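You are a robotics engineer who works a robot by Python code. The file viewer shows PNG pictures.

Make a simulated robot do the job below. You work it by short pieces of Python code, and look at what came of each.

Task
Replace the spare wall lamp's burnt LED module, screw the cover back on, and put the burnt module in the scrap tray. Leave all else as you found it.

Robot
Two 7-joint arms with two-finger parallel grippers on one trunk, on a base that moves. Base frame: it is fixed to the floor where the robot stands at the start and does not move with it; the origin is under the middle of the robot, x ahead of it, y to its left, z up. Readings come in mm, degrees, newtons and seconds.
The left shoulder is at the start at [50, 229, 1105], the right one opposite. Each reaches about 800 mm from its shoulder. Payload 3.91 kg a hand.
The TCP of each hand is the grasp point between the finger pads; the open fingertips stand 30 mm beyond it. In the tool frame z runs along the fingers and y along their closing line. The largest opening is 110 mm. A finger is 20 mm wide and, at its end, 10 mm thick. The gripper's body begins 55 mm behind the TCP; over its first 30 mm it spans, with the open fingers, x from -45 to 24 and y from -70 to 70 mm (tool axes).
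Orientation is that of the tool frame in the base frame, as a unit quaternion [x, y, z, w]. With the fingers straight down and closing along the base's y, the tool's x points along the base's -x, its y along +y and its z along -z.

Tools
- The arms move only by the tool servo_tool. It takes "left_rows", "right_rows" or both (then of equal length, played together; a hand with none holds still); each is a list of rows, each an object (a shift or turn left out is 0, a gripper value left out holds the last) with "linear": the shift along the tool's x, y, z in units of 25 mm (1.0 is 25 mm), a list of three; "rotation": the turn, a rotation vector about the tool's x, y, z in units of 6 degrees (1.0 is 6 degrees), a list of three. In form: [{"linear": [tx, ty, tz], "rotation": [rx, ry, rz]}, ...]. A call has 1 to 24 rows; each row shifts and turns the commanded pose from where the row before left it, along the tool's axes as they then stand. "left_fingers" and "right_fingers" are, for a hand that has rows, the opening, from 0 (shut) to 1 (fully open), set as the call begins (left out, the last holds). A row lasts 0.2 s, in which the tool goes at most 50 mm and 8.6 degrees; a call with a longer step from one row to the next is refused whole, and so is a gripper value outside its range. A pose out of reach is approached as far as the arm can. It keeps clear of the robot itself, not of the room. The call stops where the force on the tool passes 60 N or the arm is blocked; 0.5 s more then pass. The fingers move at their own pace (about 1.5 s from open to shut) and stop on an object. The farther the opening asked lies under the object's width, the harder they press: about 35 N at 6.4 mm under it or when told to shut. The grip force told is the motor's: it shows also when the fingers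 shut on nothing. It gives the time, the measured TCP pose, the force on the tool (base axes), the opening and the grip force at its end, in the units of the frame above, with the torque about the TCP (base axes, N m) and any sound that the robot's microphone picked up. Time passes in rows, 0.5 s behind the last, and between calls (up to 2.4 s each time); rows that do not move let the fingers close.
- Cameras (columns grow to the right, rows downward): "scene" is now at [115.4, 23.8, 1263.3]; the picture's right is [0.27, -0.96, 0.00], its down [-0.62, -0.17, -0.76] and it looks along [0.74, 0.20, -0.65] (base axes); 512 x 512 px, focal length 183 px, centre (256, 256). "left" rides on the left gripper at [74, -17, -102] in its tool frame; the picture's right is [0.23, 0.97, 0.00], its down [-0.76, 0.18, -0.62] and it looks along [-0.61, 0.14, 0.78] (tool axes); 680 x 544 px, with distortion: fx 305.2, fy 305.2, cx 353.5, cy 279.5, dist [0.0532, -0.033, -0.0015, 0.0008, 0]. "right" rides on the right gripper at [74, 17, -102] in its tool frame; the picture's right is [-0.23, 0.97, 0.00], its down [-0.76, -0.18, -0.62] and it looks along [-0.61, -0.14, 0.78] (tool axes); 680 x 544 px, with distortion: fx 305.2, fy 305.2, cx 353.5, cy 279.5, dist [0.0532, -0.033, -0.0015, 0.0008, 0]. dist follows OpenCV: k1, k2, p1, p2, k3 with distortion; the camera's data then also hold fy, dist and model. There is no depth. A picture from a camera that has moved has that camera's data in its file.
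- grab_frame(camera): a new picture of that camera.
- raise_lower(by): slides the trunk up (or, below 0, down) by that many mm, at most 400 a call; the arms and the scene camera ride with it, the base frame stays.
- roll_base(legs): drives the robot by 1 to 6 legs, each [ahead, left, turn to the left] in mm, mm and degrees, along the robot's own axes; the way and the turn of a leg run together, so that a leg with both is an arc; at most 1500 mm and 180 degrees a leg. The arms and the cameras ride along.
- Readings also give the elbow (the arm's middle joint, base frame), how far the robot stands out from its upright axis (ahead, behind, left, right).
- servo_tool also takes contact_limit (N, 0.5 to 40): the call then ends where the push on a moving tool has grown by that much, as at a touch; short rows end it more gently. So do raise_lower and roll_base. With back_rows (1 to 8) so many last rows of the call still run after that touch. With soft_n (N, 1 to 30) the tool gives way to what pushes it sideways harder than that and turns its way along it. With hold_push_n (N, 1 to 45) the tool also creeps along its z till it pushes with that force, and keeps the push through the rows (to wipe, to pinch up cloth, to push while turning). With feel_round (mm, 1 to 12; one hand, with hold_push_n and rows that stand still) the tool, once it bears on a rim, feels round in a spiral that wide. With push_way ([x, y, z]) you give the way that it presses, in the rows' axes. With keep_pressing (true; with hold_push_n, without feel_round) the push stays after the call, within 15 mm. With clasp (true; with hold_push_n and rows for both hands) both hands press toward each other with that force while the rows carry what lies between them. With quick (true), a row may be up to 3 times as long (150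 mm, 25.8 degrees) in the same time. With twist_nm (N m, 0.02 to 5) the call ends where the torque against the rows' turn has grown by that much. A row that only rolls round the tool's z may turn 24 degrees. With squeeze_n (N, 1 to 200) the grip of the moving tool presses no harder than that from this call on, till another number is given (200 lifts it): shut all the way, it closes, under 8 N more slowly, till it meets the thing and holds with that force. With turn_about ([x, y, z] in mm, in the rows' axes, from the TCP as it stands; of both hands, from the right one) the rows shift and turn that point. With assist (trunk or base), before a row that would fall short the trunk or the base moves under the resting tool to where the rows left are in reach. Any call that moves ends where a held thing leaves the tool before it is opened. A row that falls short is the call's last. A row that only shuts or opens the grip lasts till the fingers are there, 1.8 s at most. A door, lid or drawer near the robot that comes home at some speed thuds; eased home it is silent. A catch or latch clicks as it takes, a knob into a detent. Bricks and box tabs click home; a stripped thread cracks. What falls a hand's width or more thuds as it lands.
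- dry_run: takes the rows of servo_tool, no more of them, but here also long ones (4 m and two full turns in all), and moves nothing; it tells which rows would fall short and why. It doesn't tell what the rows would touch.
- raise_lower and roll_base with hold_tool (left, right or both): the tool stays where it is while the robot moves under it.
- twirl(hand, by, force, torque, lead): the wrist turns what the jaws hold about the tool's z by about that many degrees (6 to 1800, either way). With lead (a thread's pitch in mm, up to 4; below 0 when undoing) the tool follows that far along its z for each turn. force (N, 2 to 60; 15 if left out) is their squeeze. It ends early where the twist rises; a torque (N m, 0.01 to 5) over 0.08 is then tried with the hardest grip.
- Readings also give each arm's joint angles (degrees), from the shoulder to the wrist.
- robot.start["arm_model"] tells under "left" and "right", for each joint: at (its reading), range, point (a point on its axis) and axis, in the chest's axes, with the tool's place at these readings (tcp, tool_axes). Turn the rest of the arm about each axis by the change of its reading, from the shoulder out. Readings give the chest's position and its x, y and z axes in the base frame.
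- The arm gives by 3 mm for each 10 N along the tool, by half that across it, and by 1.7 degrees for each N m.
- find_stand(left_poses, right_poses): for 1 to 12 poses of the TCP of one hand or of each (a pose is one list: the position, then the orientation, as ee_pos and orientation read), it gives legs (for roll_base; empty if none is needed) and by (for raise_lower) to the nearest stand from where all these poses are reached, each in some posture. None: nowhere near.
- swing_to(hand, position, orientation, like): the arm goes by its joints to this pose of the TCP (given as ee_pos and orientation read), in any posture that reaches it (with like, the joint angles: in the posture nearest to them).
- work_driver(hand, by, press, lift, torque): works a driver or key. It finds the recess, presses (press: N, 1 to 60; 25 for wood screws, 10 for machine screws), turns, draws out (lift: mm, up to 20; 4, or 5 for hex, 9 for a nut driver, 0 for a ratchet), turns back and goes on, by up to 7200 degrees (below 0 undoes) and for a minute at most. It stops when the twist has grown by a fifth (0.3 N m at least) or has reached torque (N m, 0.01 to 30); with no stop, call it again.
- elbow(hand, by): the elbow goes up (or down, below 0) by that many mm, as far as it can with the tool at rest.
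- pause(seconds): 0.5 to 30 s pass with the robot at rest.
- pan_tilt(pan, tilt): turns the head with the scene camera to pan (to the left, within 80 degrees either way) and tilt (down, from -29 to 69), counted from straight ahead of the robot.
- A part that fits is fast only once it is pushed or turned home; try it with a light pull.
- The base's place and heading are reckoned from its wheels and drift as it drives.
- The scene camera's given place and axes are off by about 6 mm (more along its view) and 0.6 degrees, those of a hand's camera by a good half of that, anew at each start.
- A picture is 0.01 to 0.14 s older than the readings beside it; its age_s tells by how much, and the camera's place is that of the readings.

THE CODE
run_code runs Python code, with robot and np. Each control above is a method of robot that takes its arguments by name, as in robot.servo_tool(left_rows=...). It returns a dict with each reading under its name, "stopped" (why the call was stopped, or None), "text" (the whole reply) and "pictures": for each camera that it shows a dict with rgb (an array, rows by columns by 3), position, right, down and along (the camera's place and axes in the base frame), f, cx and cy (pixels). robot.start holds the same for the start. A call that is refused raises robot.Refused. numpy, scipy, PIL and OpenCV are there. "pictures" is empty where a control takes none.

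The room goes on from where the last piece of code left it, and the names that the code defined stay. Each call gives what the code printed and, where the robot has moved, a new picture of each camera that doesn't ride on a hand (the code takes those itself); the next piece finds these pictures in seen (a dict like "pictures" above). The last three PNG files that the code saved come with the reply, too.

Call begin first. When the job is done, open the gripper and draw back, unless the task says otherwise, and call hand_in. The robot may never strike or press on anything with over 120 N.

Request:
begin()

```text
The code runs in /workdir/runs/start0.
time: 0.0
left_ee_pos: [305.0, 283.0, 1083.0]
left_orientation: [-0.001, 1.0, 0.0, 0.0]
left_force: [0.4, -0.8, -1.2]
left_torque: [0.0, -0.02, 0.0]
left_width: 109.8
left_gripper_force: 0.2
left_joint angles: [-8.6, 118.9, 34.1, 126.5, -53.2, 90.3, -132.4]
left_elbow: [91.3, 493.8, 1258.7]
right_ee_pos: [351.4, -20.8, 1089.0]
right_orientation: [0.001, 1.0, 0.0, 0.0]
right_force: [0.7, -0.2, -0.2]
right_torque: [-0.02, -0.01, -0.02]
right_width: 109.9
right_gripper_force: 0.0
right_joint angles: [106.9, 18.8, -75.5, 104.5, -68.9, 104.6, -89.5]
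right_elbow: [336.1, -311.4, 1197.3]
trunk travel left (down, up): [-325.0, 178.0]
robot x, y, heading: [1.3, 0.6, -0.1]
stands out: [407.0, 295.0, 568.0, 369.0]
chest position: [-0.4, 0.7, 1104.3]
chest axes: [[1.0, 0.0, 0.0], [0.0, 1.0, 0.0], [0.0, 0.0, 1.0]]
head pan, tilt: [15.4, 40.3]
at 0 s; pictures: scene
```

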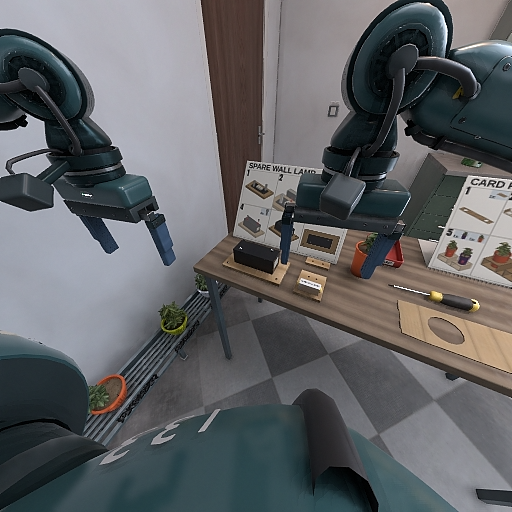

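```python
import numpy as np, cv2
from PIL import Image
print({k:v for k,v in robot.start.items() if k not in ('pictures','text')})
def save(p,name,scale=1):
    im=Image.fromarray(np.asarray(p['rgb']).astype(np.uint8))
    if scale!=1: im=im.resize((int(im.width*scale),int(im.height*scale)),Image.LANCZOS)
    im.save(name)
r=robot.grab_frame(camera='right'); print(r.keys()); print(r['text']); pr=r['pictures']['right']; print({k:v for k,v in pr.items() if k!='rgb'})
save(pr,'r.png',1.5)
r=robot.grab_frame(camera='left'); pl=r['pictures']['left']; save(pl,'l.png',1.5)
ps=robot.start['pictures']['scene']; save(ps,'s.png',2.5)
```

```text
{'stopped': None, 'time': 0.0, 'left_ee_pos': [305.0, 283.0, 1083.0], 'left_orientation': [-0.001, 1.0, 0.0, 0.0], 'left_force': [0.4, -0.8, -1.2], 'left_torque': [0.0, -0.02, 0.0], 'left_width': 109.8, 'left_gripper_force': 0.2, 'left_joint angles': [-8.6, 118.9, 34.1, 126.5, -53.2, 90.3, -132.4], 'left_elbow': [91.3, 493.8, 1258.7], 'right_ee_pos': [351.4, -20.8, 1089.0], 'right_orientation': [0.001, 1.0, 0.0, 0.0], 'right_force': [0.7, -0.2, -0.2], 'right_torque': [-0.02, -0.01, -0.02], 'right_width': 109.9, 'right_gripper_force': 0.0, 'right_joint angles': [106.9, 18.8, -75.5, 104.5, -68.9, 104.6, -89.5], 'right_elbow': [336.1, -311.4, 1197.3], 'trunk travel left (down, up)': [-325.0, 178.0], 'robot x, y, heading': [1.3, 0.6, -0.1], 'stands out': [407.0, 295.0, 568.0, 369.0], 'chest position': [-0.4, 0.7, 1104.3], 'chest axes': [[1.0, 0.0, 0.0], [0.0, 1.0, 0.0], [0.0, 0.0, 1.0]], 'head pan, tilt': [15.4, 40.3], 'arm_model': {'left': {'at': [-8.64, 118.86, 34.13, 126.54, -53.2, 90.34, -132.38], 'range': [[-66.0, 170.0], [-23.0, 147.0], [-147.0, 147.0], [2.0, 144.0], [-164.0, 164.0], [-115.0, 115.0], [-172.0, 172.0]], 'point': [[50.0, 164.6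, 0.0], [50.0, 229.0, 0.0], [56.7, 310.4, 44.4], [90.3, 495.1, 155.2], [166.8, 435.0, 167.7], [304.2, 284.2, 169.0], [304.2, 284.2, 114.0]], 'axis': [[0.0, -1.0, 0.0], [0.9887, 0.0, -0.1502], [-0.0725, -0.8758, -0.4772], [0.4457, 0.3996, -0.801], [-0.6736, 0.739, -0.0062], [0.7391, 0.6736, -0.0005], [0.0002, 0.0005, 1.0]], 'slides': [False, False, False, False, False, False, False], 'tcp': [304.2, 284.1, -21.0], 'tool_axes': [[-1.0, 0.0006, 0.0002], [0.0006, 1.0, -0.0005], [-0.0002, -0.0005, -1.0]]}, 'right': {'at': [106.89, 18.85, -75.45, 104.46, -68.87, 104.56, -89.53], 'range': [[-66.0, 170.0], [-23.0, 147.0], [-147.0, 147.0], [2.0, 144.0], [-164.0, 164.0], [-115.0, 115.0], [-172.0, 172.0]], 'point': [[50.0, -164.6, 0.0], [50.0, -229.0, 0.0], [134.2, -259.0, 25.6], [335.2, -310.8, 91.9], [353.2, -219.6, 123.1], [351.8, -22.2, 174.5], [351.8, -22.2, 119.5]], 'axis': [[0.0, -1.0, 0.0], [0.2906, 0.0, -0.9568], [0.9055, -0.323, 0.275], [-0.3589, -0.2377, 0.9026], [-0.0071, 0.9677, 0.2521], [-1.0, -0.0073, -0.0001], [0.0001, 0.0007, -1.0]], 'slides': [False, False, False, False, False, False, False], 'tcp': [351.8, -22.1, -15.5], 'tool_axes': [[-1.0, 0.0009, -0.0001], [0.0009, 1.0, 0.0007], [0.0001, 0.0007, -1.0]]}}}
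dict_keys(['stopped', 'text', 'taken', 'pictures'])
taken
{'position': array([ 278.9,   -4.3, 1190.6]), 'right': array([0.2276, 0.9737, 0.    ]), 'down': array([ 0.7622, -0.1783,  0.6224]), 'along': array([ 0.606 , -0.1416, -0.7827]), 'f': 305.2, 'cx': 353.5, 'cy': 279.5, 'fy': 305.2, 'dist': array([ 0.0532, -0.033 , -0.0015,  0.0008,  0.    ]), 'model': 'radial', 'age_s': 0.027}
at 0 s; pictures: r.png, l.png, s.png
```

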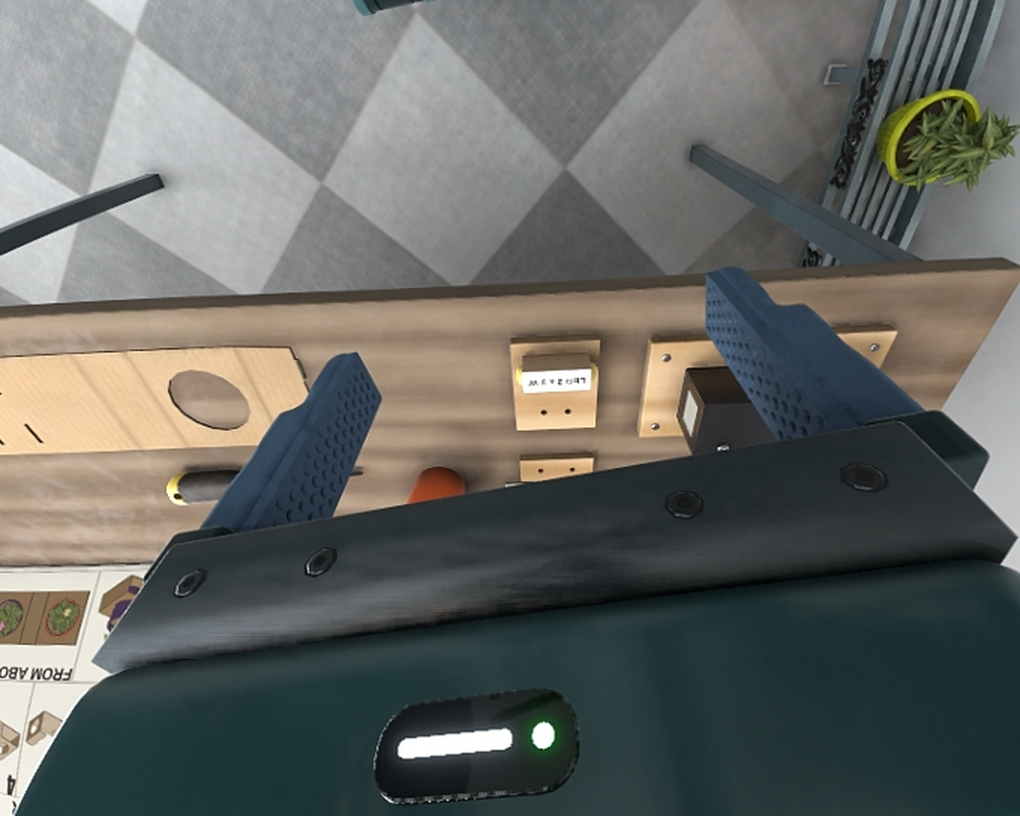

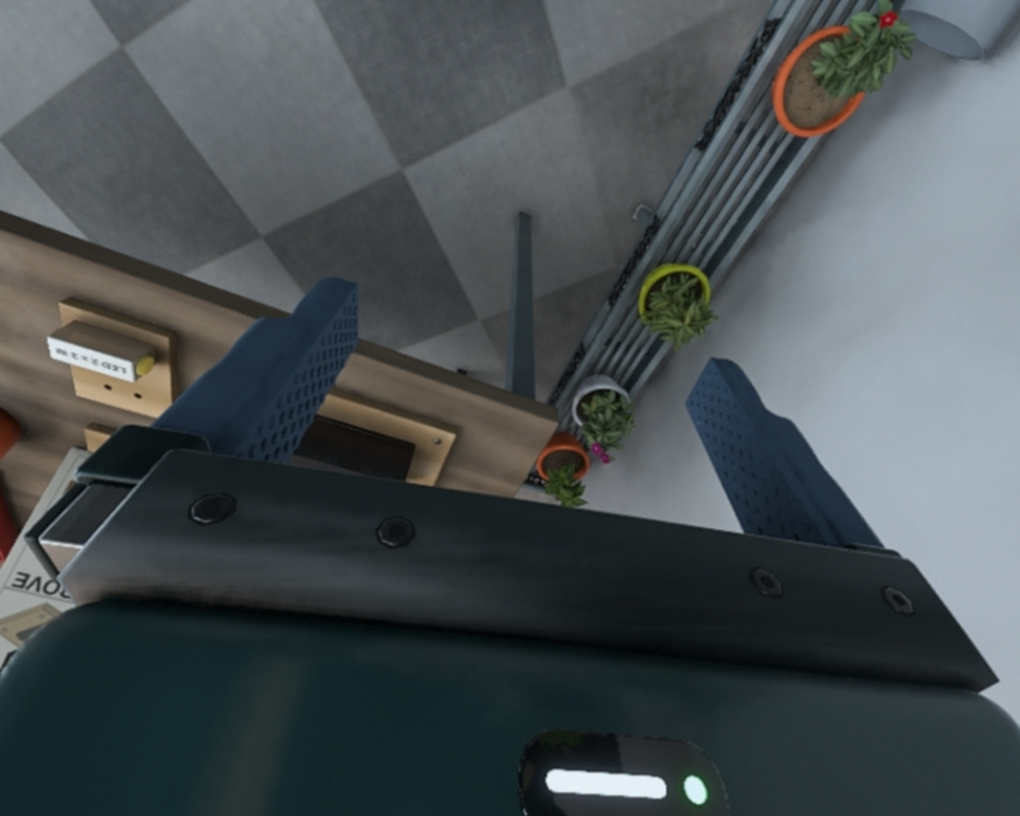

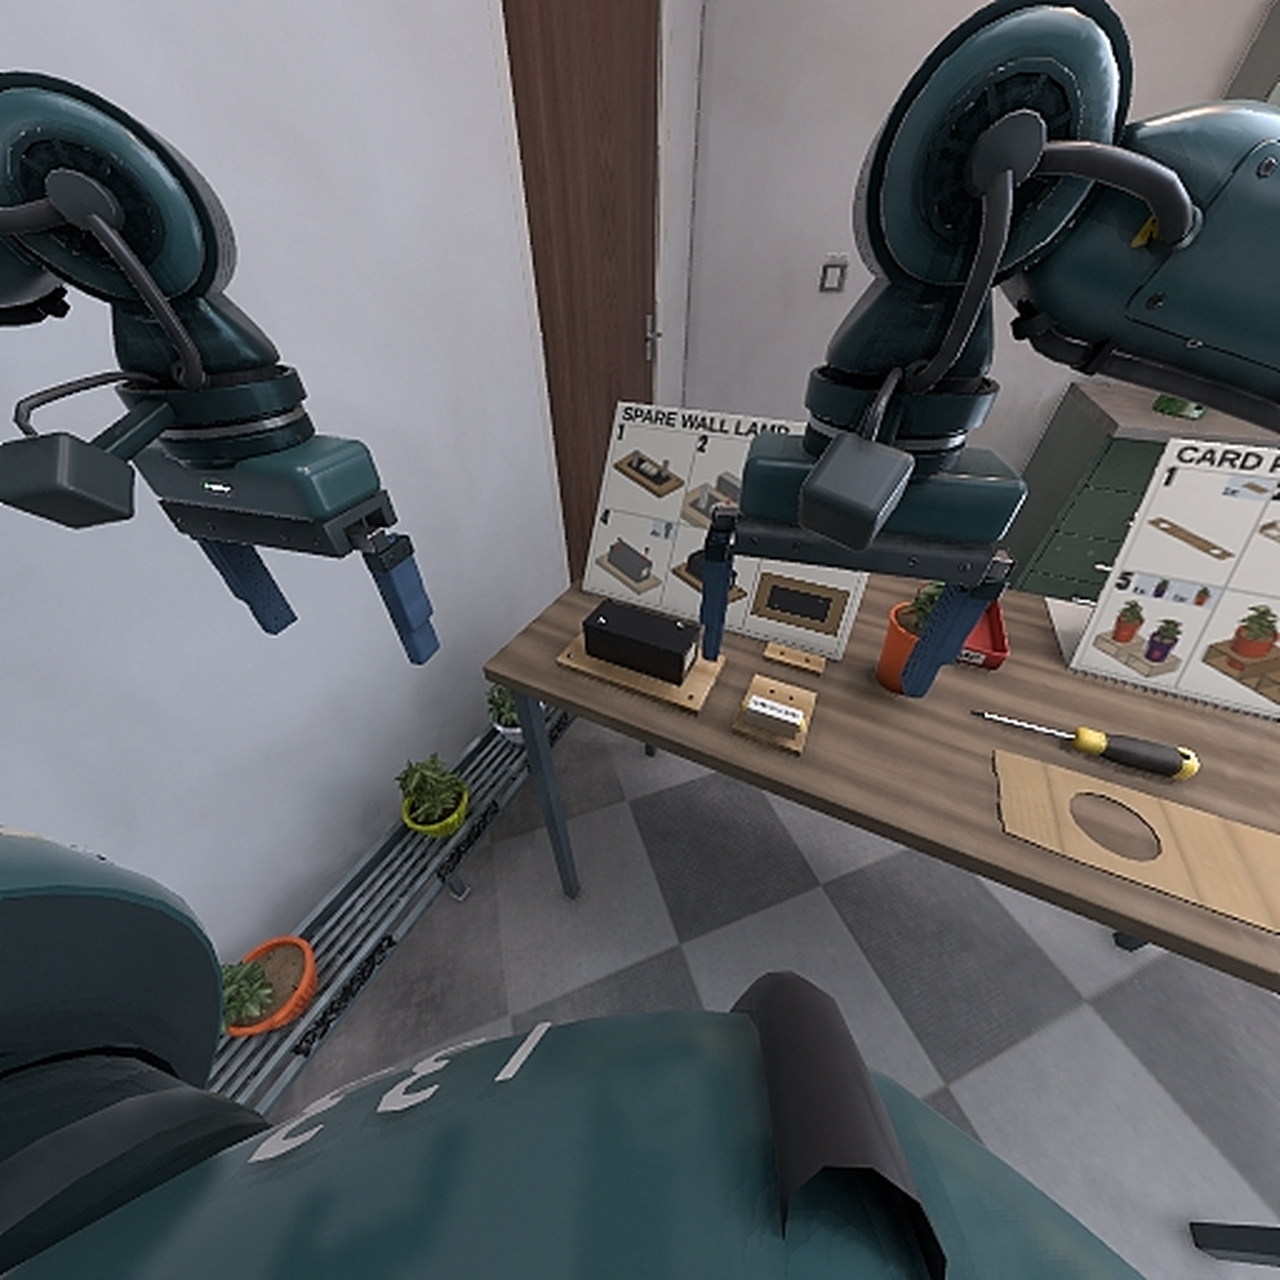

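```python
from scipy.spatial.transform import Rotation as Rot
def ray(p,u,v):
    if 'dist' in p and p.get('dist') is not None:
        K=np.array([[p['f'],0,p['cx']],[0,p.get('fy',p['f']),p['cy']],[0,0,1.]])
        x,y=cv2.undistortPointsIter(np.array([[[u,v]]],float),K,np.array(p['dist'],float),None,None,(3,50,1e-9))[0,0]
    else:
        x=(u-p['cx'])/p['f']; y=(v-p['cy'])/p['f']
    d=np.array(p['along'])+x*np.array(p['right'])+y*np.array(p['down'])
    return np.array(p['position'],float), d/np.linalg.norm(d)
def proj(p,X):
    d=np.array(X,float)-np.array(p['position'])
    c=np.array([d@np.array(p['right']),d@np.array(p['down']),d@np.array(p['along'])])
    x,y=c[0]/c[2],c[1]/c[2]
    if 'dist' in p and p.get('dist') is not None:
        k1,k2,p1,p2,k3=p['dist']; r2=x*x+y*y; f=1+k1*r2+k2*r2*r2+k3*r2**3
        x,y=x*f+2*p1*x*y+p2*(r2+2*x*x), y*f+p1*(r2+2*y*y)+2*p2*x*y
    return np.array([p['cx']+p['f']*x,p['cy']+p.get('fy',p['f'])*y])
def tri(obs):
    A=np.zeros((3,3));b=np.zeros(3);rs=[ray(*o) for o in obs]
    for o,d in rs:
        M=np.eye(3)-np.outer(d,d);A+=M;b+=M@o
    X=np.linalg.solve(A,b)
    return X,[round(float(np.linalg.norm(np.cross(X-o,d))),2) for o,d in rs]
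def onz(p,u,v,z):
    o,d=ray(p,u,v); return o+d*(z-o[2])/d[2]
np.set_printoptions(precision=2,suppress=True)
print('corner',tri([(ps,484/2.5,667/2.5),(pl,557/1.5,421/1.5)]))
print('board screw',tri([(pr,874/1.5,348/1.5),(pl,438/1.5,441/1.5),(ps,571/2.5,655/2.5)]))
print('hole1',tri([(pr,543/1.5,412/1.5),(pl,108/1.5,387/1.5),(ps,792/2.5,697/2.5)]))
print('hole2',tri([(pr,568/1.5,411/1.5),(pl,138/1.5,396/1.5),(ps,771/2.5,692/2.5)]))
```

```text
corner (array([512.26, 361.71, 815.36]), [2.34, 2.34])
board screw (array([552.76, 244.87, 829.64]), [2.62, 3.72, 1.22])
hole1 (array([554.21, -56.05, 830.16]), [2.02, 4.01, 2.37])
hole2 (array([557.27, -30.73, 830.9 ]), [1.2, 4.78, 3.58])
at 0 s; pictures: none, as the robot has not moved
```

```python
S=dict(robot.start)
def upd(r):
    global S
    if 'right_ee_pos' in r: S=r
    return r
def pose(h): return np.array(S[h+'_ee_pos'],float), Rot.from_quat(S[h+'_orientation'])
def brief(h,r=None):
    r=r or S
    R=Rot.from_quat(r[h+'_orientation']).as_matrix()
    print(h,'t',r.get('time'),'pos',r[h+'_ee_pos'],'z',np.round(R[:,2],3).tolist(),'y',np.round(R[:,1],3).tolist(),'F',r[h+'_force'],'T',r[h+'_torque'],'w',r[h+'_width'],'g',r[h+'_gripper_force'],'J',r[h+'_joint angles'],'stop',r['stopped'])
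def mkrows(p0,R0,p1,R1,step=30,astep=6,n=None):
    p0=np.array(p0,float);p1=np.array(p1,float)
    rv=(R0.inv()*R1).as_rotvec()
    if n is None: n=max(1,int(np.ceil(np.linalg.norm(p1-p0)/step)),int(np.ceil(np.degrees(np.linalg.norm(rv))/astep)))
    rows=[]
    for k in range(n):
        Rk=R0*Rot.from_rotvec(rv*k/n)
        rows.append({'linear':(Rk.inv().apply((p1-p0)/n)/25).tolist(),'rotation':(np.degrees(rv/n)/6).tolist()})
    return rows
ZERO={'linear':[0,0,0],'rotation':[0,0,0]}
def servo(h,rows,fingers=None,**kw):
    a={h+'_rows':rows}
    if fingers is not None: a[h+'_fingers']=fingers
    return upd(robot.servo_tool(**a,**kw))
def go(h,p=None,R=None,fingers=None,step=30,astep=6,quiet=False,**kw):
    p0,R0=pose(h)
    p=p0 if p is None else np.array(p,float); R=R0 if R is None else R
    rows=mkrows(p0,R0,p,R,step,astep)
    for i in range(0,len(rows),24):
        r=servo(h,rows[i:i+24],fingers,**kw)
        if r['stopped']: break
    if not quiet: brief(h)
    return r
def dry(h,p,R,p0=None,R0=None):
    a,b=pose(h)
    rows=mkrows(a,b,p,R,n=8)
    r=robot.dry_run(**{h+'_rows':rows}); print(r['text']); return r
def Rzy(z,y):
    z=np.array(z,float);z/=np.linalg.norm(z);y=np.array(y,float);y-=z*(y@z);y/=np.linalg.norm(y)
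    return Rot.from_matrix(np.c_[np.cross(y,z),y,z])
def Rdown(yaw=0,tilt=0):
    # yaw about base z; tilt: fingers lean forward (away from camera side)
    return Rot.from_euler('z',yaw,degrees=True)*Rot.from_euler('y',-tilt,degrees=True)*Rzy([0,0,-1],[0,1,0])
def grab(c,name=None,scale=1.5,rot=False):
    p=robot.grab_frame(camera=c)['pictures'][c]
    if name:
        q=dict(p)
        if rot: q['rgb']=np.asarray(p['rgb'])[::-1,::-1]
        save(q,name,scale)
    return p
def crop(p,u0,v0,u1,v1,name,scale=4,rot=False,grid=True):
    a=np.asarray(p['rgb']).astype(np.uint8)[v0:v1,u0:u1]
    a=cv2.resize(a,None,fx=scale,fy=scale,interpolation=cv2.INTER_CUBIC)
    if rot: a=np.ascontiguousarray(a[::-1,::-1])
    Image.fromarray(a).save(name)
print(Rdown(0,45).as_matrix())
dry('right',[500,30,1030],Rdown(10,55))
```

```text
[[-0.71  0.    0.71]
 [ 0.    1.    0.  ]
 [-0.71  0.   -0.71]]
every row is in reach
at 0 s; pictures: scene
```

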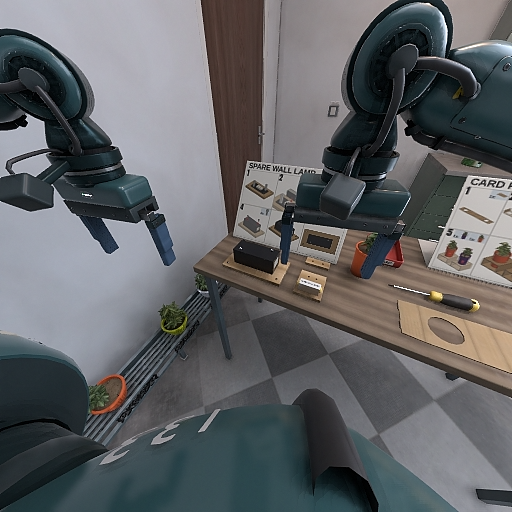

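```python
go('right',[520,40,1030],Rdown(15,45))
p1=grab('right','r.png',2,rot=True)
```

```text
right t 2.1 pos [520.5, 36.9, 1030.6] z [0.682, 0.187, -0.707] y [-0.261, 0.965, 0.004] F [0.0, -0.7, -0.1] T [0.02, 0.0, 0.01] w 109.9 g 0.1 J [103.5, 16.0, -93.5, 101.7, -120.8, 74.1, -102.8] stop None
at 2 s; pictures: scene, r.png
```

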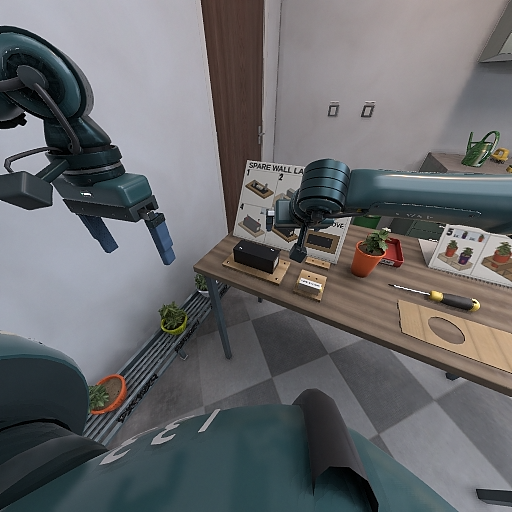

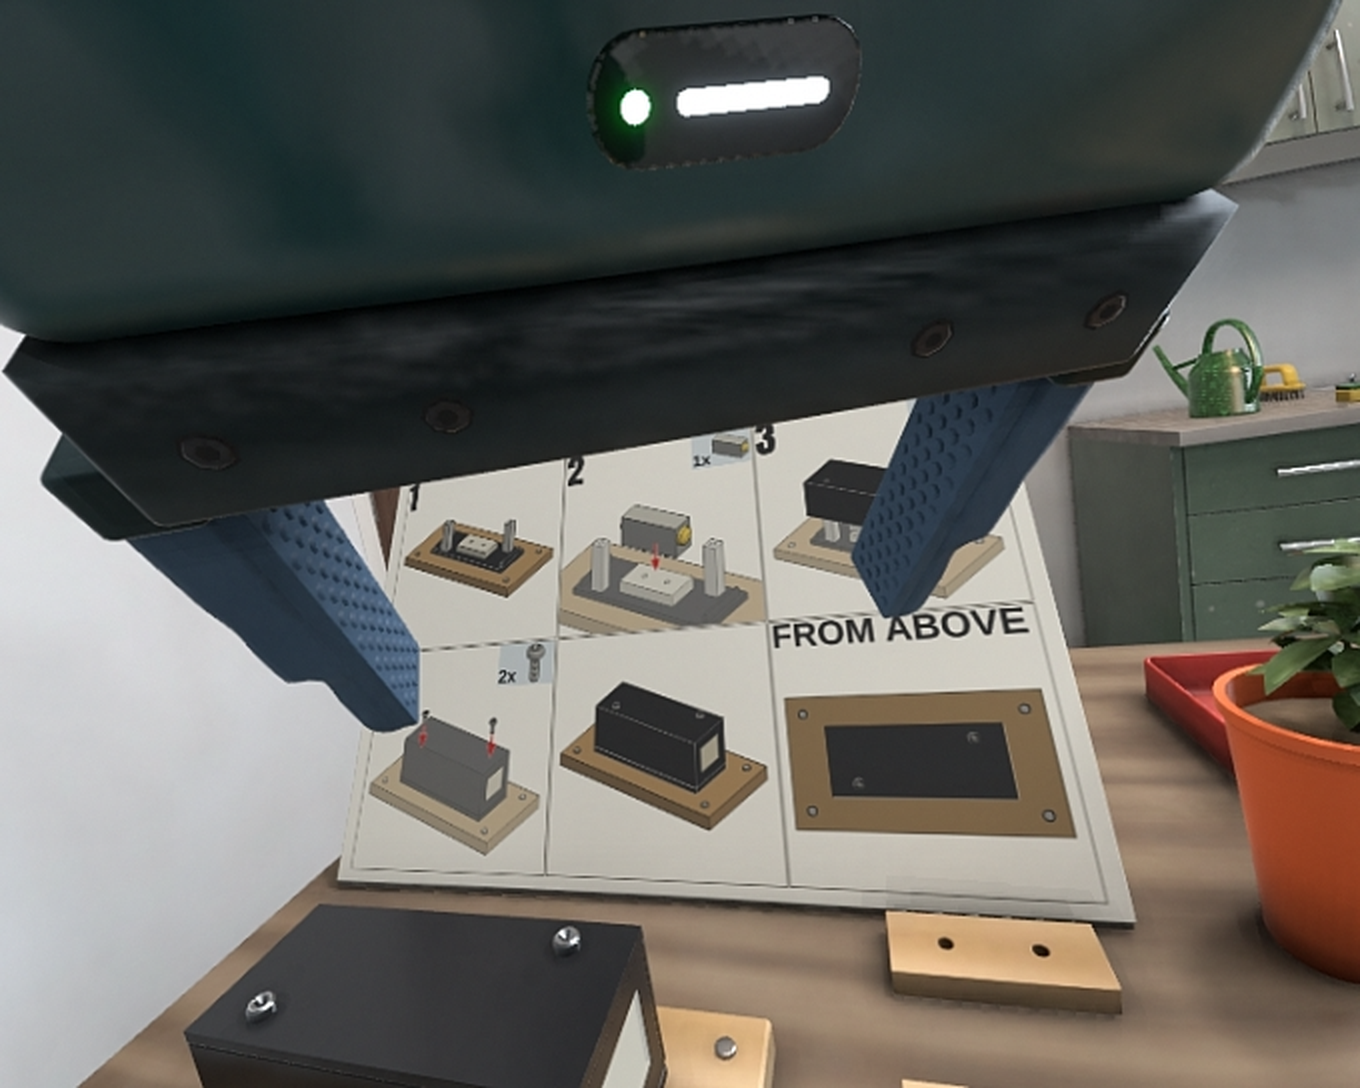

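```python
go('right',[620,70,1060],Rdown(15,50))
p2=grab('right','r.png',2,rot=True)
```

```text
right t 3.4 pos [621.0, 72.4, 1059.0] z [0.739, 0.197, -0.645] y [-0.259, 0.966, -0.002] F [-0.4, 0.3, 1.0] T [-0.02, -0.03, 0.0] w 109.9 g 0.0 J [102.6, 5.3, -93.2, 74.2, -120.6, 64.4, -116.6] stop None
at 3 s; pictures: scene, r.png
```

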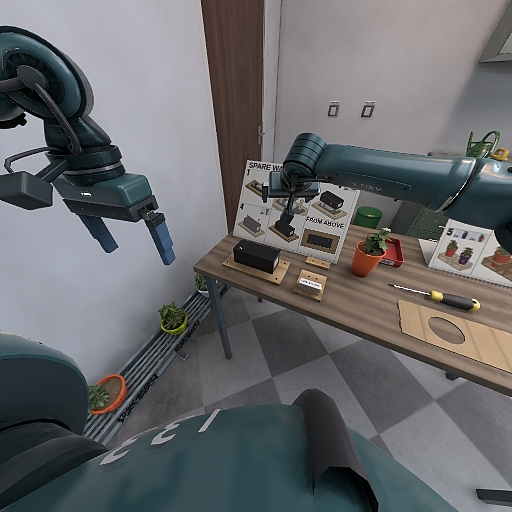

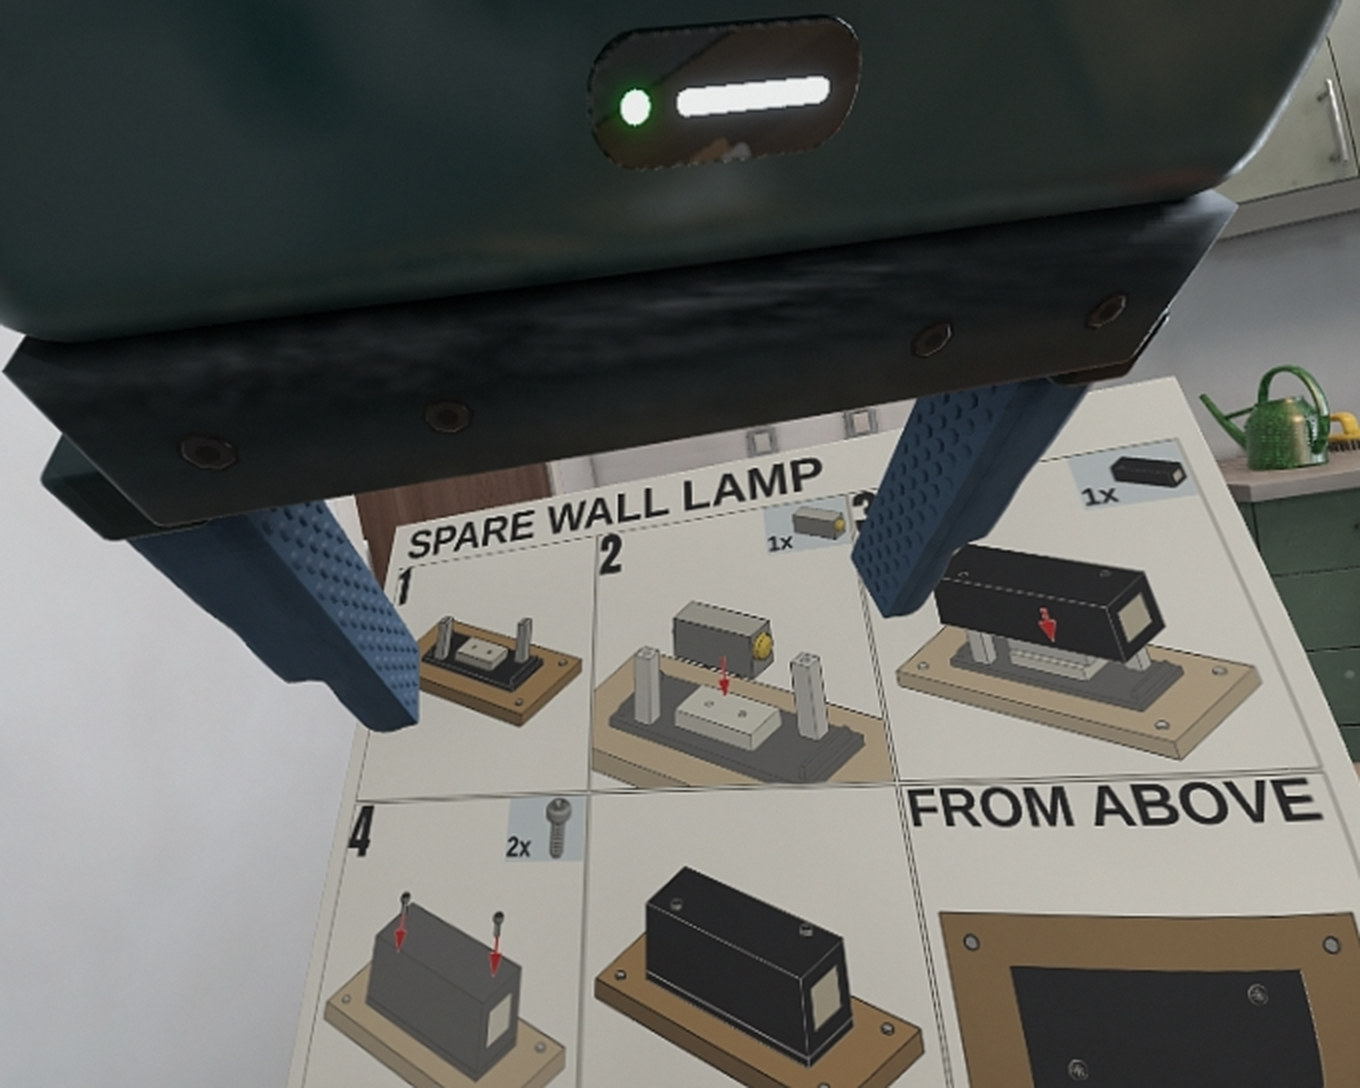

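```python
crop(p2,150,130,420,330,'c.png',5,rot=True)
go('right',[560,40,1000],Rdown(10,0))
p3=grab('right','r.png',2,rot=True)
go('right',[560,-200,1020],Rdown(10,0))
p4=grab('right','r2.png',2,rot=True)
```

```text
right t 5.8 pos [559.6, 39.6, 1001.1] z [0.004, 0.0, -1.0] y [-0.171, 0.985, -0.0] F [-0.4, 0.7, 0.5] T [-0.01, -0.03, -0.01] w 109.9 g 0.1 J [98.6, -6.3, -87.0, 43.1, -85.7, 97.5, -140.0] stop None
right t 8.1 pos [556.3, -200.7, 1020.0] z [-0.002, 0.002, -1.0] y [-0.171, 0.985, 0.002] F [-0.1, 0.6, 0.4] T [0.0, 0.03, -0.02] w 109.9 g 0.0 J [99.2, 31.8, -85.5, 71.1, -85.4, 101.4, -149.9] stop None
at 8 s; pictures: scene, c.png, r.png, r2.png
```

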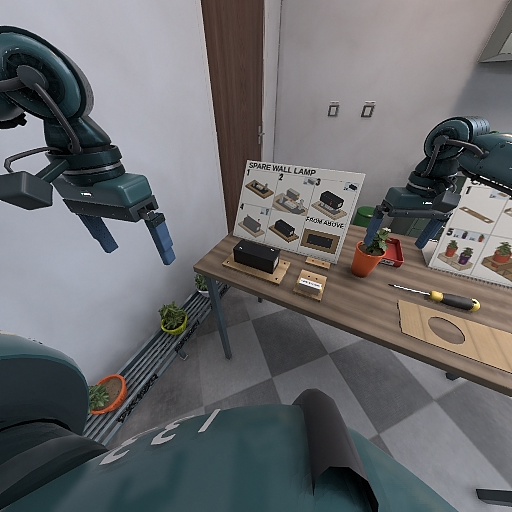

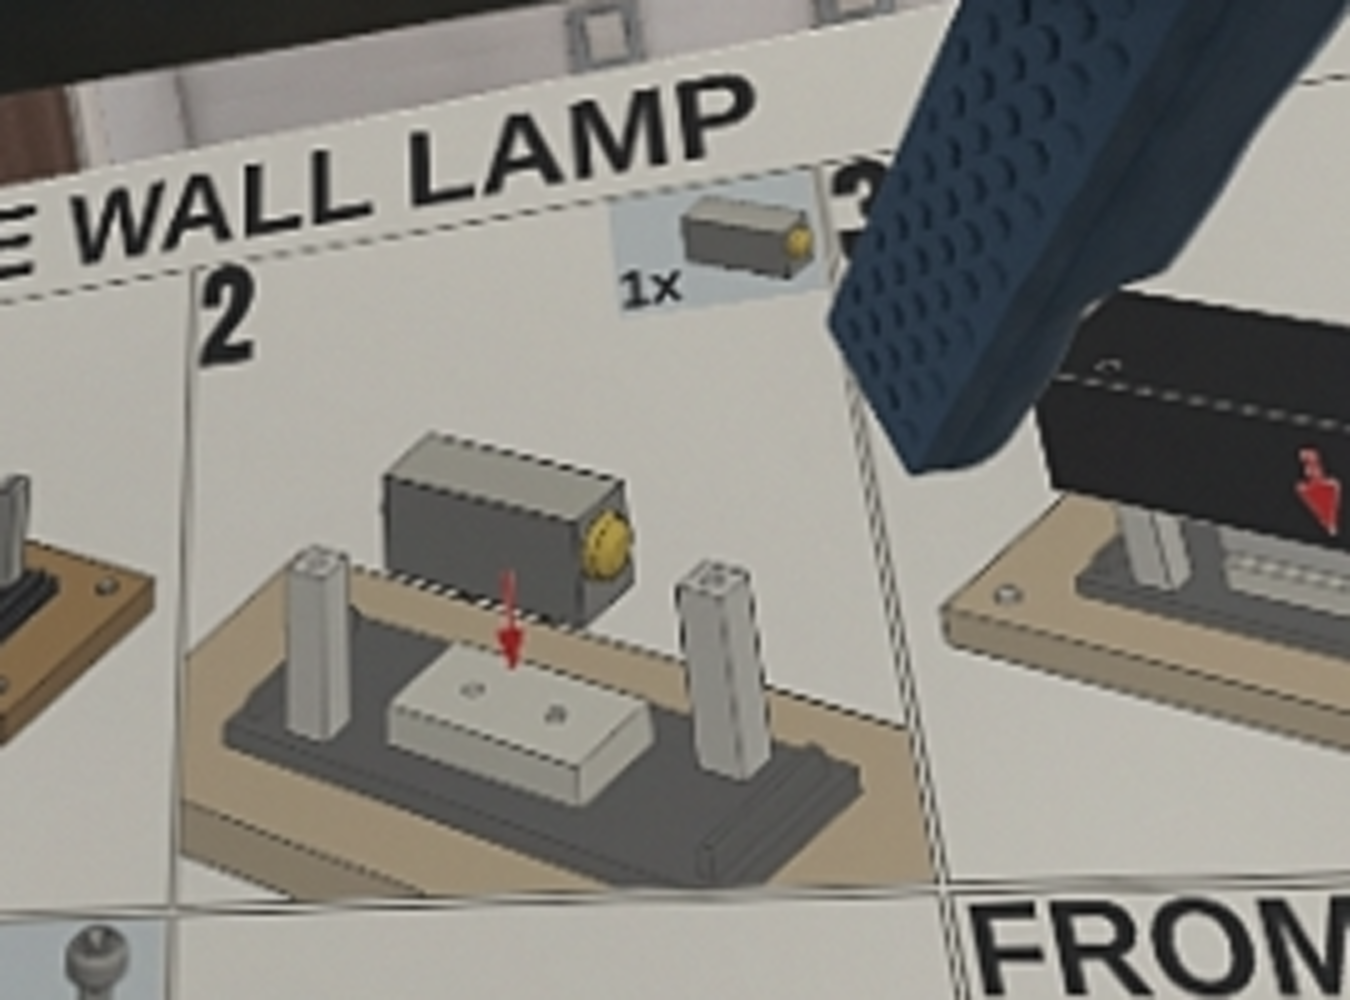

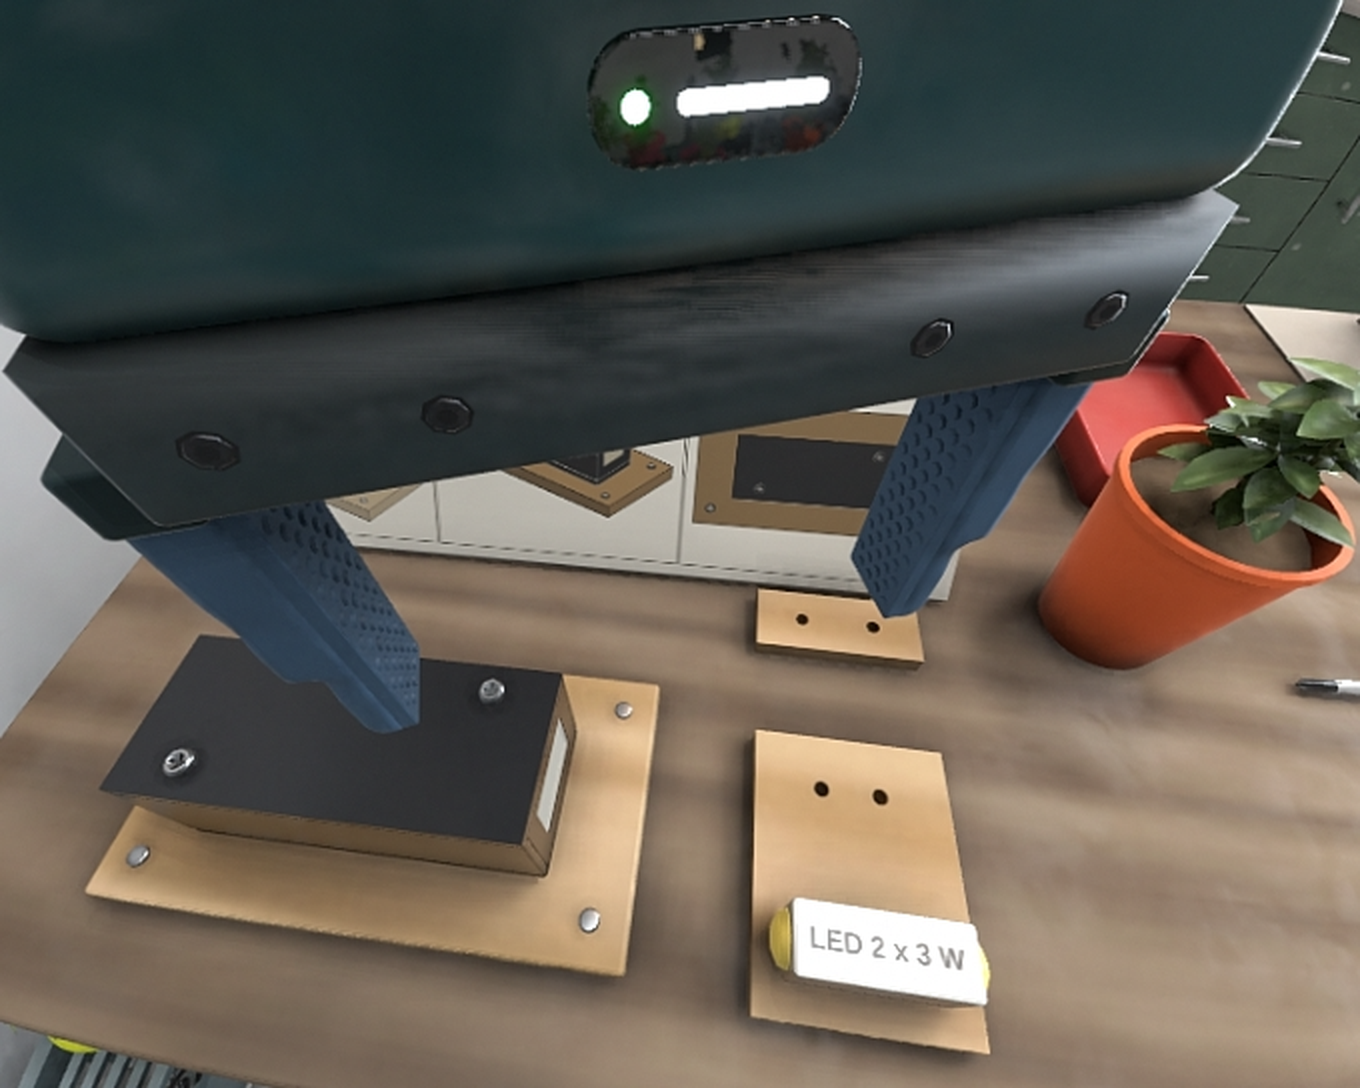

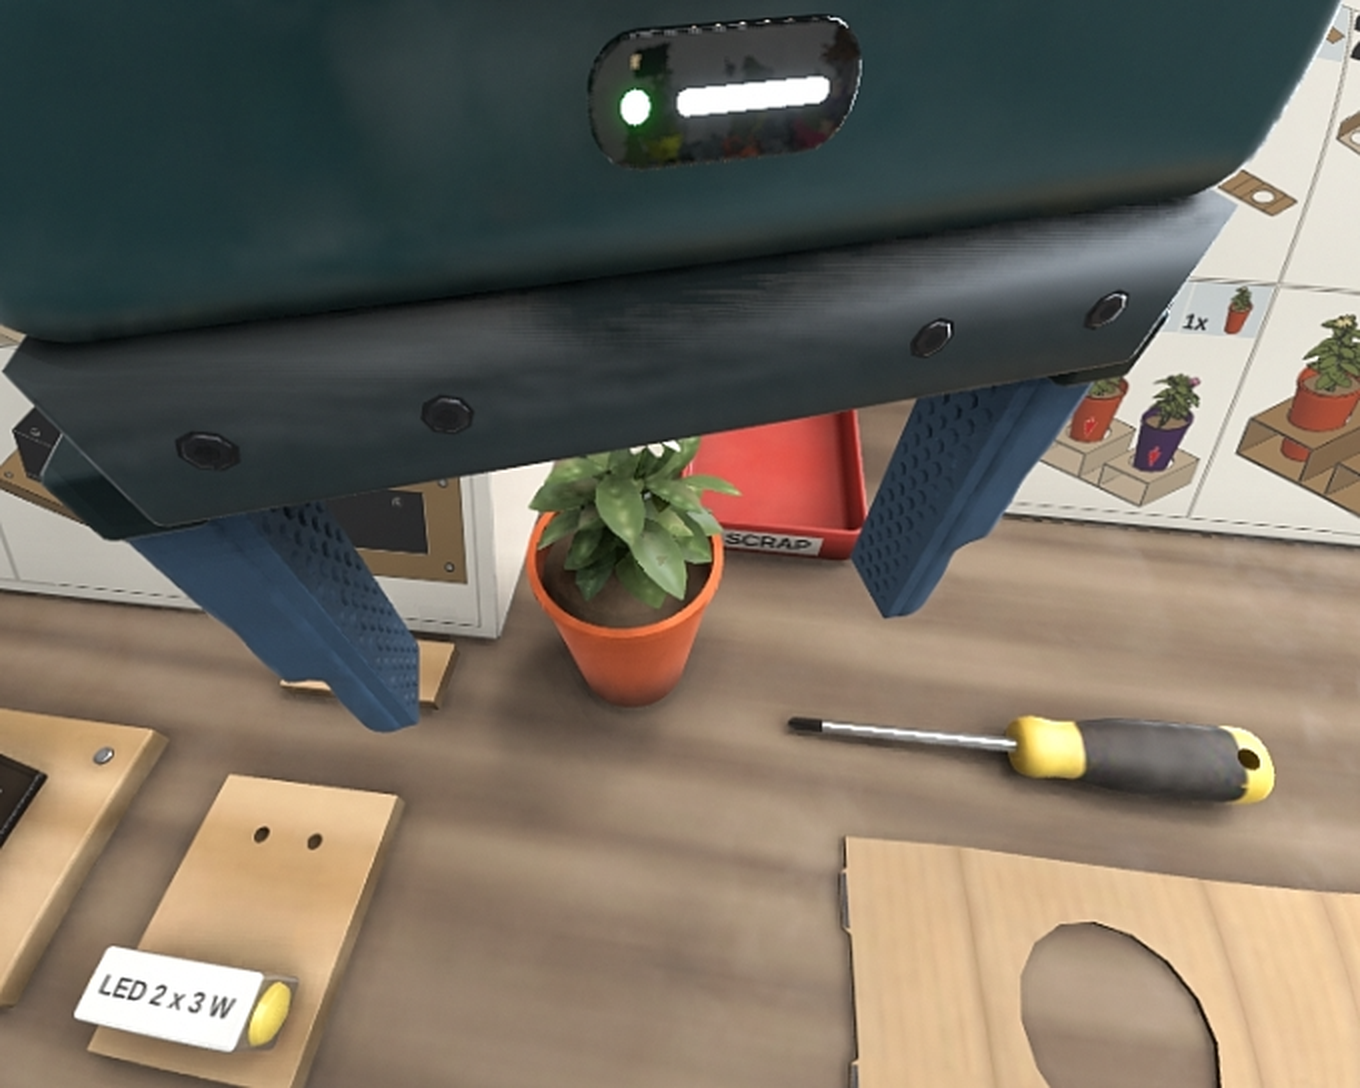

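```python
def D(p,U,V,s=2):
    return (p,679-((U+.5)/s-.5),543-((V+.5)/s-.5))
print('screwA(near left)',tri([D(p3,178,761),D(p1,261,1004)]))
print('screwB(far right)',tri([D(p3,491,689),D(p1,567,939)]))
print('hold holeL',tri([D(p3,821,789),D(p4,262,834)]))
print('hold holeR',tri([D(p3,880,797),D(p4,315,841)]))
print('blk holeL',tri([D(p3,802,619),D(p1,946,943)]))
print('blk holeR',tri([D(p3,873,627),D(p1,1041,950)]))
print('board rivet',tri([D(p3,624,710),D(p4,103,756),D(p1,726,1048)]))
print('mod corner',tri([D(p3,793,899),D(p4,110,947)]),tri([D(p3,987,1005),D(p4,233,1051)]))
print('driver tip',tri([D(p3,1296,686),D(p4,787,723)]))
print('driver end',onz(*D(p4,1274,768),828),'collar',onz(*D(p4,1012,745),828))
for U,V in [(0,1020),(300,1085)]: print('edge',onz(*D(p3,U,V),815))
for u,v in [(194,267),(350,333),(511,396)]: print('edge s',onz(ps,u,v,815))
for u,v in [(75,430),(130,365),(190,300),(215,275)]: print('wall s',onz(ps,u,v,0),onz(ps,u,v,150))
print('tray',onz(*D(p4,850,556),815),onz(*D(p4,858,410),840),onz(*D(p3,1202,336),840))
print('pot',onz(*D(p4,637,706),815))
print('card',onz(*D(p4,497,637),815),onz(*D(p1,338,882),815), tri([D(p2,1173,378),(ps,365,174)]))
print('leg',tri([(ps,573/2.5,893/2.5),(pl,524/1.5,214/1.5),(pr,695/1.5,150/1.5)]))
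print('ypot',tri([(ps,435/2.5,800/2.5),(pl,675/1.5,298/1.5),(pr,930/1.5,140/1.5)]))
print('opot',tri([(ps,265/2.5,985/2.5),(pl,820/1.5,82/1.5)]))
```

```text
screwA(near left) (array([561.98, 194.97, 893.79]), [1.12, 1.12])
screwB(far right) (array([581.05,  96.19, 892.18]), [0.73, 0.73])
hold holeL (array([556.85, -31.93, 828.16]), [0.55, 0.55])
hold holeR (array([552.44, -55.68, 828.64]), [0.53, 0.53])
blk holeL (array([638.49, -41.62, 829.61]), [0.47, 0.47])
blk holeR (array([631.84, -75.78, 830.05]), [0.33, 0.33])
board rivet (array([594.11,  50.01, 832.78]), [0.66, 1.25, 0.92])
mod corner (array([514.82,  -6.12, 856.74]), [0.34, 0.34]) (array([483.66, -60.54, 857.63]), [0.28, 0.28])
driver tip (array([ 592.37, -269.13,  824.36]), [0.53, 0.53])
driver end [ 558.18 -487.74  828.  ] collar [ 575.1  -371.56  828.  ]
edge [495.98 284.32 815.  ]
edge [475.67 165.92 815.  ]
edge s [508.99 359.5  815.  ]
edge s [ 398.19 -144.63  815.  ]
edge s [ 344.99 -438.94  815.  ]
wall s [  5.92 937.36   0.  ] [ 18.92 828.88 150.  ]
wall s [324.38 899.96   0.  ] [299.57 795.92 150.  ]
wall s [861.43 798.17   0.  ] [772.85 706.23 150.  ]
wall s [1179.39  721.24    0.  ] [1053.06  638.43  150.  ]
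tray [ 696.17 -330.16  815.  ] [ 800.51 -356.28  840.  ] [ 847.61 -371.52  840.  ]
pot [ 608.19 -195.75  815.  ]
card [ 652.56 -119.39  815.  ] [731.89 295.24 815.  ] (array([ 801.13, -148.41, 1083.36]), [1.33, 1.33])
leg (array([545.59, 324.98, -37.5 ]), [2.21, 1.61, 1.77])
ypot (array([579.57, 685.32, 200.26]), [5.85, 3.26, 5.64])
opot (array([162.98, 753.  , 224.04]), [7.33, 7.33])
at 8 s; pictures: none, as the robot has not moved
```

```python
go('right',[370,-200,1090],Rdown(0,0))
print(S['stands out'])
r=upd(robot.roll_base(legs=[[0,0,-11.5],[100,135,0]]))
print(r['text'])
```

```text
right t 10.0 pos [372.3, -202.3, 1089.2] z [0.004, -0.002, -1.0] y [-0.002, 1.0, -0.002] F [0.8, -0.5, 0.1] T [-0.03, 0.07, 0.03] w 109.9 g 0.0 J [111.8, 51.0, -81.9, 114.0, -66.8, 106.6, -112.8] stop None
[416.0, 295.0, 568.0, 521.0]
time: 12.6
left_ee_pos: [477.8, 328.7, 1085.1]
left_orientation: [0.1, 0.995, 0.0, 0.0]
left_force: [-0.1, -0.3, -0.4]
left_torque: [-0.02, 0.0, -0.01]
left_width: 109.8
left_gripper_force: 0.0
left_joint angles: [-8.6, 118.9, 34.1, 126.5, -53.2, 90.4, -132.4]
left_elbow: [309.2, 576.9, 1260.2]
right_ee_pos: [447.8, -160.0, 1088.3]
right_orientation: [0.099, 0.995, 0.0, 0.001]
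right_force: [-0.4, -0.4, -0.5]
right_torque: [0.01, -0.03, 0.01]
right_width: 109.9
right_gripper_force: 0.1
right_joint angles: [111.8, 50.9, -82.0, 113.8, -66.8, 106.7, -112.9]
right_elbow: [273.7, -383.8, 1185.4]
trunk travel left (down, up): [-325.0, 178.0]
robot x, y, heading: [123.0, 114.2, -11.6]
stands out: [417.0, 295.0, 568.0, 521.0]
chest position: [123.2, 110.3, 1105.4]
chest axes: [[0.9802, -0.1978, 0.0003], [0.1978, 0.9802, 0.0005], [-0.0004, -0.0004, 1.0]]
head pan, tilt: [15.4, 40.3]
at 13 s; pictures: scene
```

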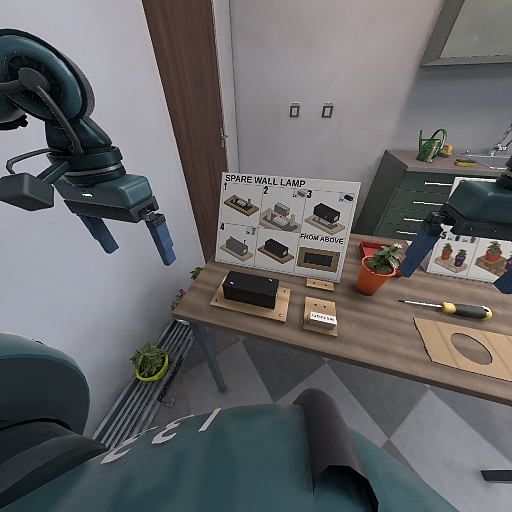

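```python
RL=Rot.from_euler('z',-11.5,degrees=True); OL=np.array([123.,112.,0])
def toL(p): return RL.inv().apply(np.array(p,float)-OL)
def toB(p): return RL.apply(np.array(p,float))+OL
def pose(h,r=None):
    r=r or S
    return toL(r[h+'_ee_pos']), RL.inv()*Rot.from_quat(r[h+'_orientation'])
def force(h,r=None): return RL.inv().apply((r or S)[h+'_force'])
def torque(h,r=None): return RL.inv().apply((r or S)[h+'_torque'])
def brief(h,r=None):
    r=r or S
    p,R=pose(h,r);R=R.as_matrix()
    print(h,'t',r.get('time'),'pos',np.round(p,1).tolist(),'z',np.round(R[:,2],3).tolist(),'y',np.round(R[:,1],3).tolist(),'F',np.round(force(h,r),1).tolist(),'T',np.round(torque(h,r),2).tolist(),'w',r[h+'_width'],'g',r[h+'_gripper_force'],'J',[int(round(j)) for j in r[h+'_joint angles']],'stop',r['stopped'])
def camL(p):
    q=dict(p); q['position']=toL(p['position'])
    for k in('right','down','along'): q[k]=RL.inv().apply(np.array(p[k],float))
    return q
def grab(c,name=None,scale=2,rot=True):
    p=camL(robot.grab_frame(camera=c)['pictures'][c]); p['cam']=c
    p['nom']={k:p[k].copy() for k in('position','right','down','along')}
    if c!='scene': p['tcp']=pose(c)
    if c in CAL: applycal(p)
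    if name:
        q=dict(p)
        if rot and c!='scene': q['rgb']=np.asarray(p['rgb'])[::-1,::-1]
        save(q,name,scale)
    return p
CAL={}
def applycal(p,c=None):
    c=CAL[p['cam']] if c is None else c
    n=p['nom']; M=np.c_[n['right'],n['down'],n['along']]
    M2=M@Rot.from_rotvec(c[3:6]).as_matrix()
    p['position']=n['position']+M@c[:3]; p['right'],p['down'],p['along']=M2.T
    return p
views=[]
for P,R in [([420,20,990],Rdown(0,0)),([420,-20,960],Rdown(0,0)),([410,60,980],Rdown(0,-10))]:
    go('right',P,R); views.append(grab('right','v%d.png'%len(views)))
```

```text
right t 14.9 pos [419.5, 21.4, 990.8] z [0.001, -0.006, -1.0] y [-0.004, 1.0, -0.006] F [0.3, 0.2, 0.3] T [-0.02, -0.05, 0.0] w 109.9 g 0.0 J [102, 11, -90, 92, -79, 92, -99] stop None
right t 15.7 pos [421.9, -22.2, 958.8] z [0.004, 0.004, -1.0] y [0.004, 1.0, 0.004] F [-0.3, 0.4, -0.3] T [-0.03, -0.03, 0.0] w 109.9 g 0.0 J [99, 20, -93, 99, -82, 89, -100] stop None
right t 16.8 pos [408.1, 59.5, 981.7] z [-0.178, -0.0, -0.984] y [-0.002, 1.0, 0.0] F [1.1, -0.9, -0.2] T [0.03, 0.04, 0.02] w 109.9 g 0.1 J [98, 4, -89, 81, -72, 95, -102] stop None
at 17 s; pictures: scene, v0.png, v1.png, v2.png
```

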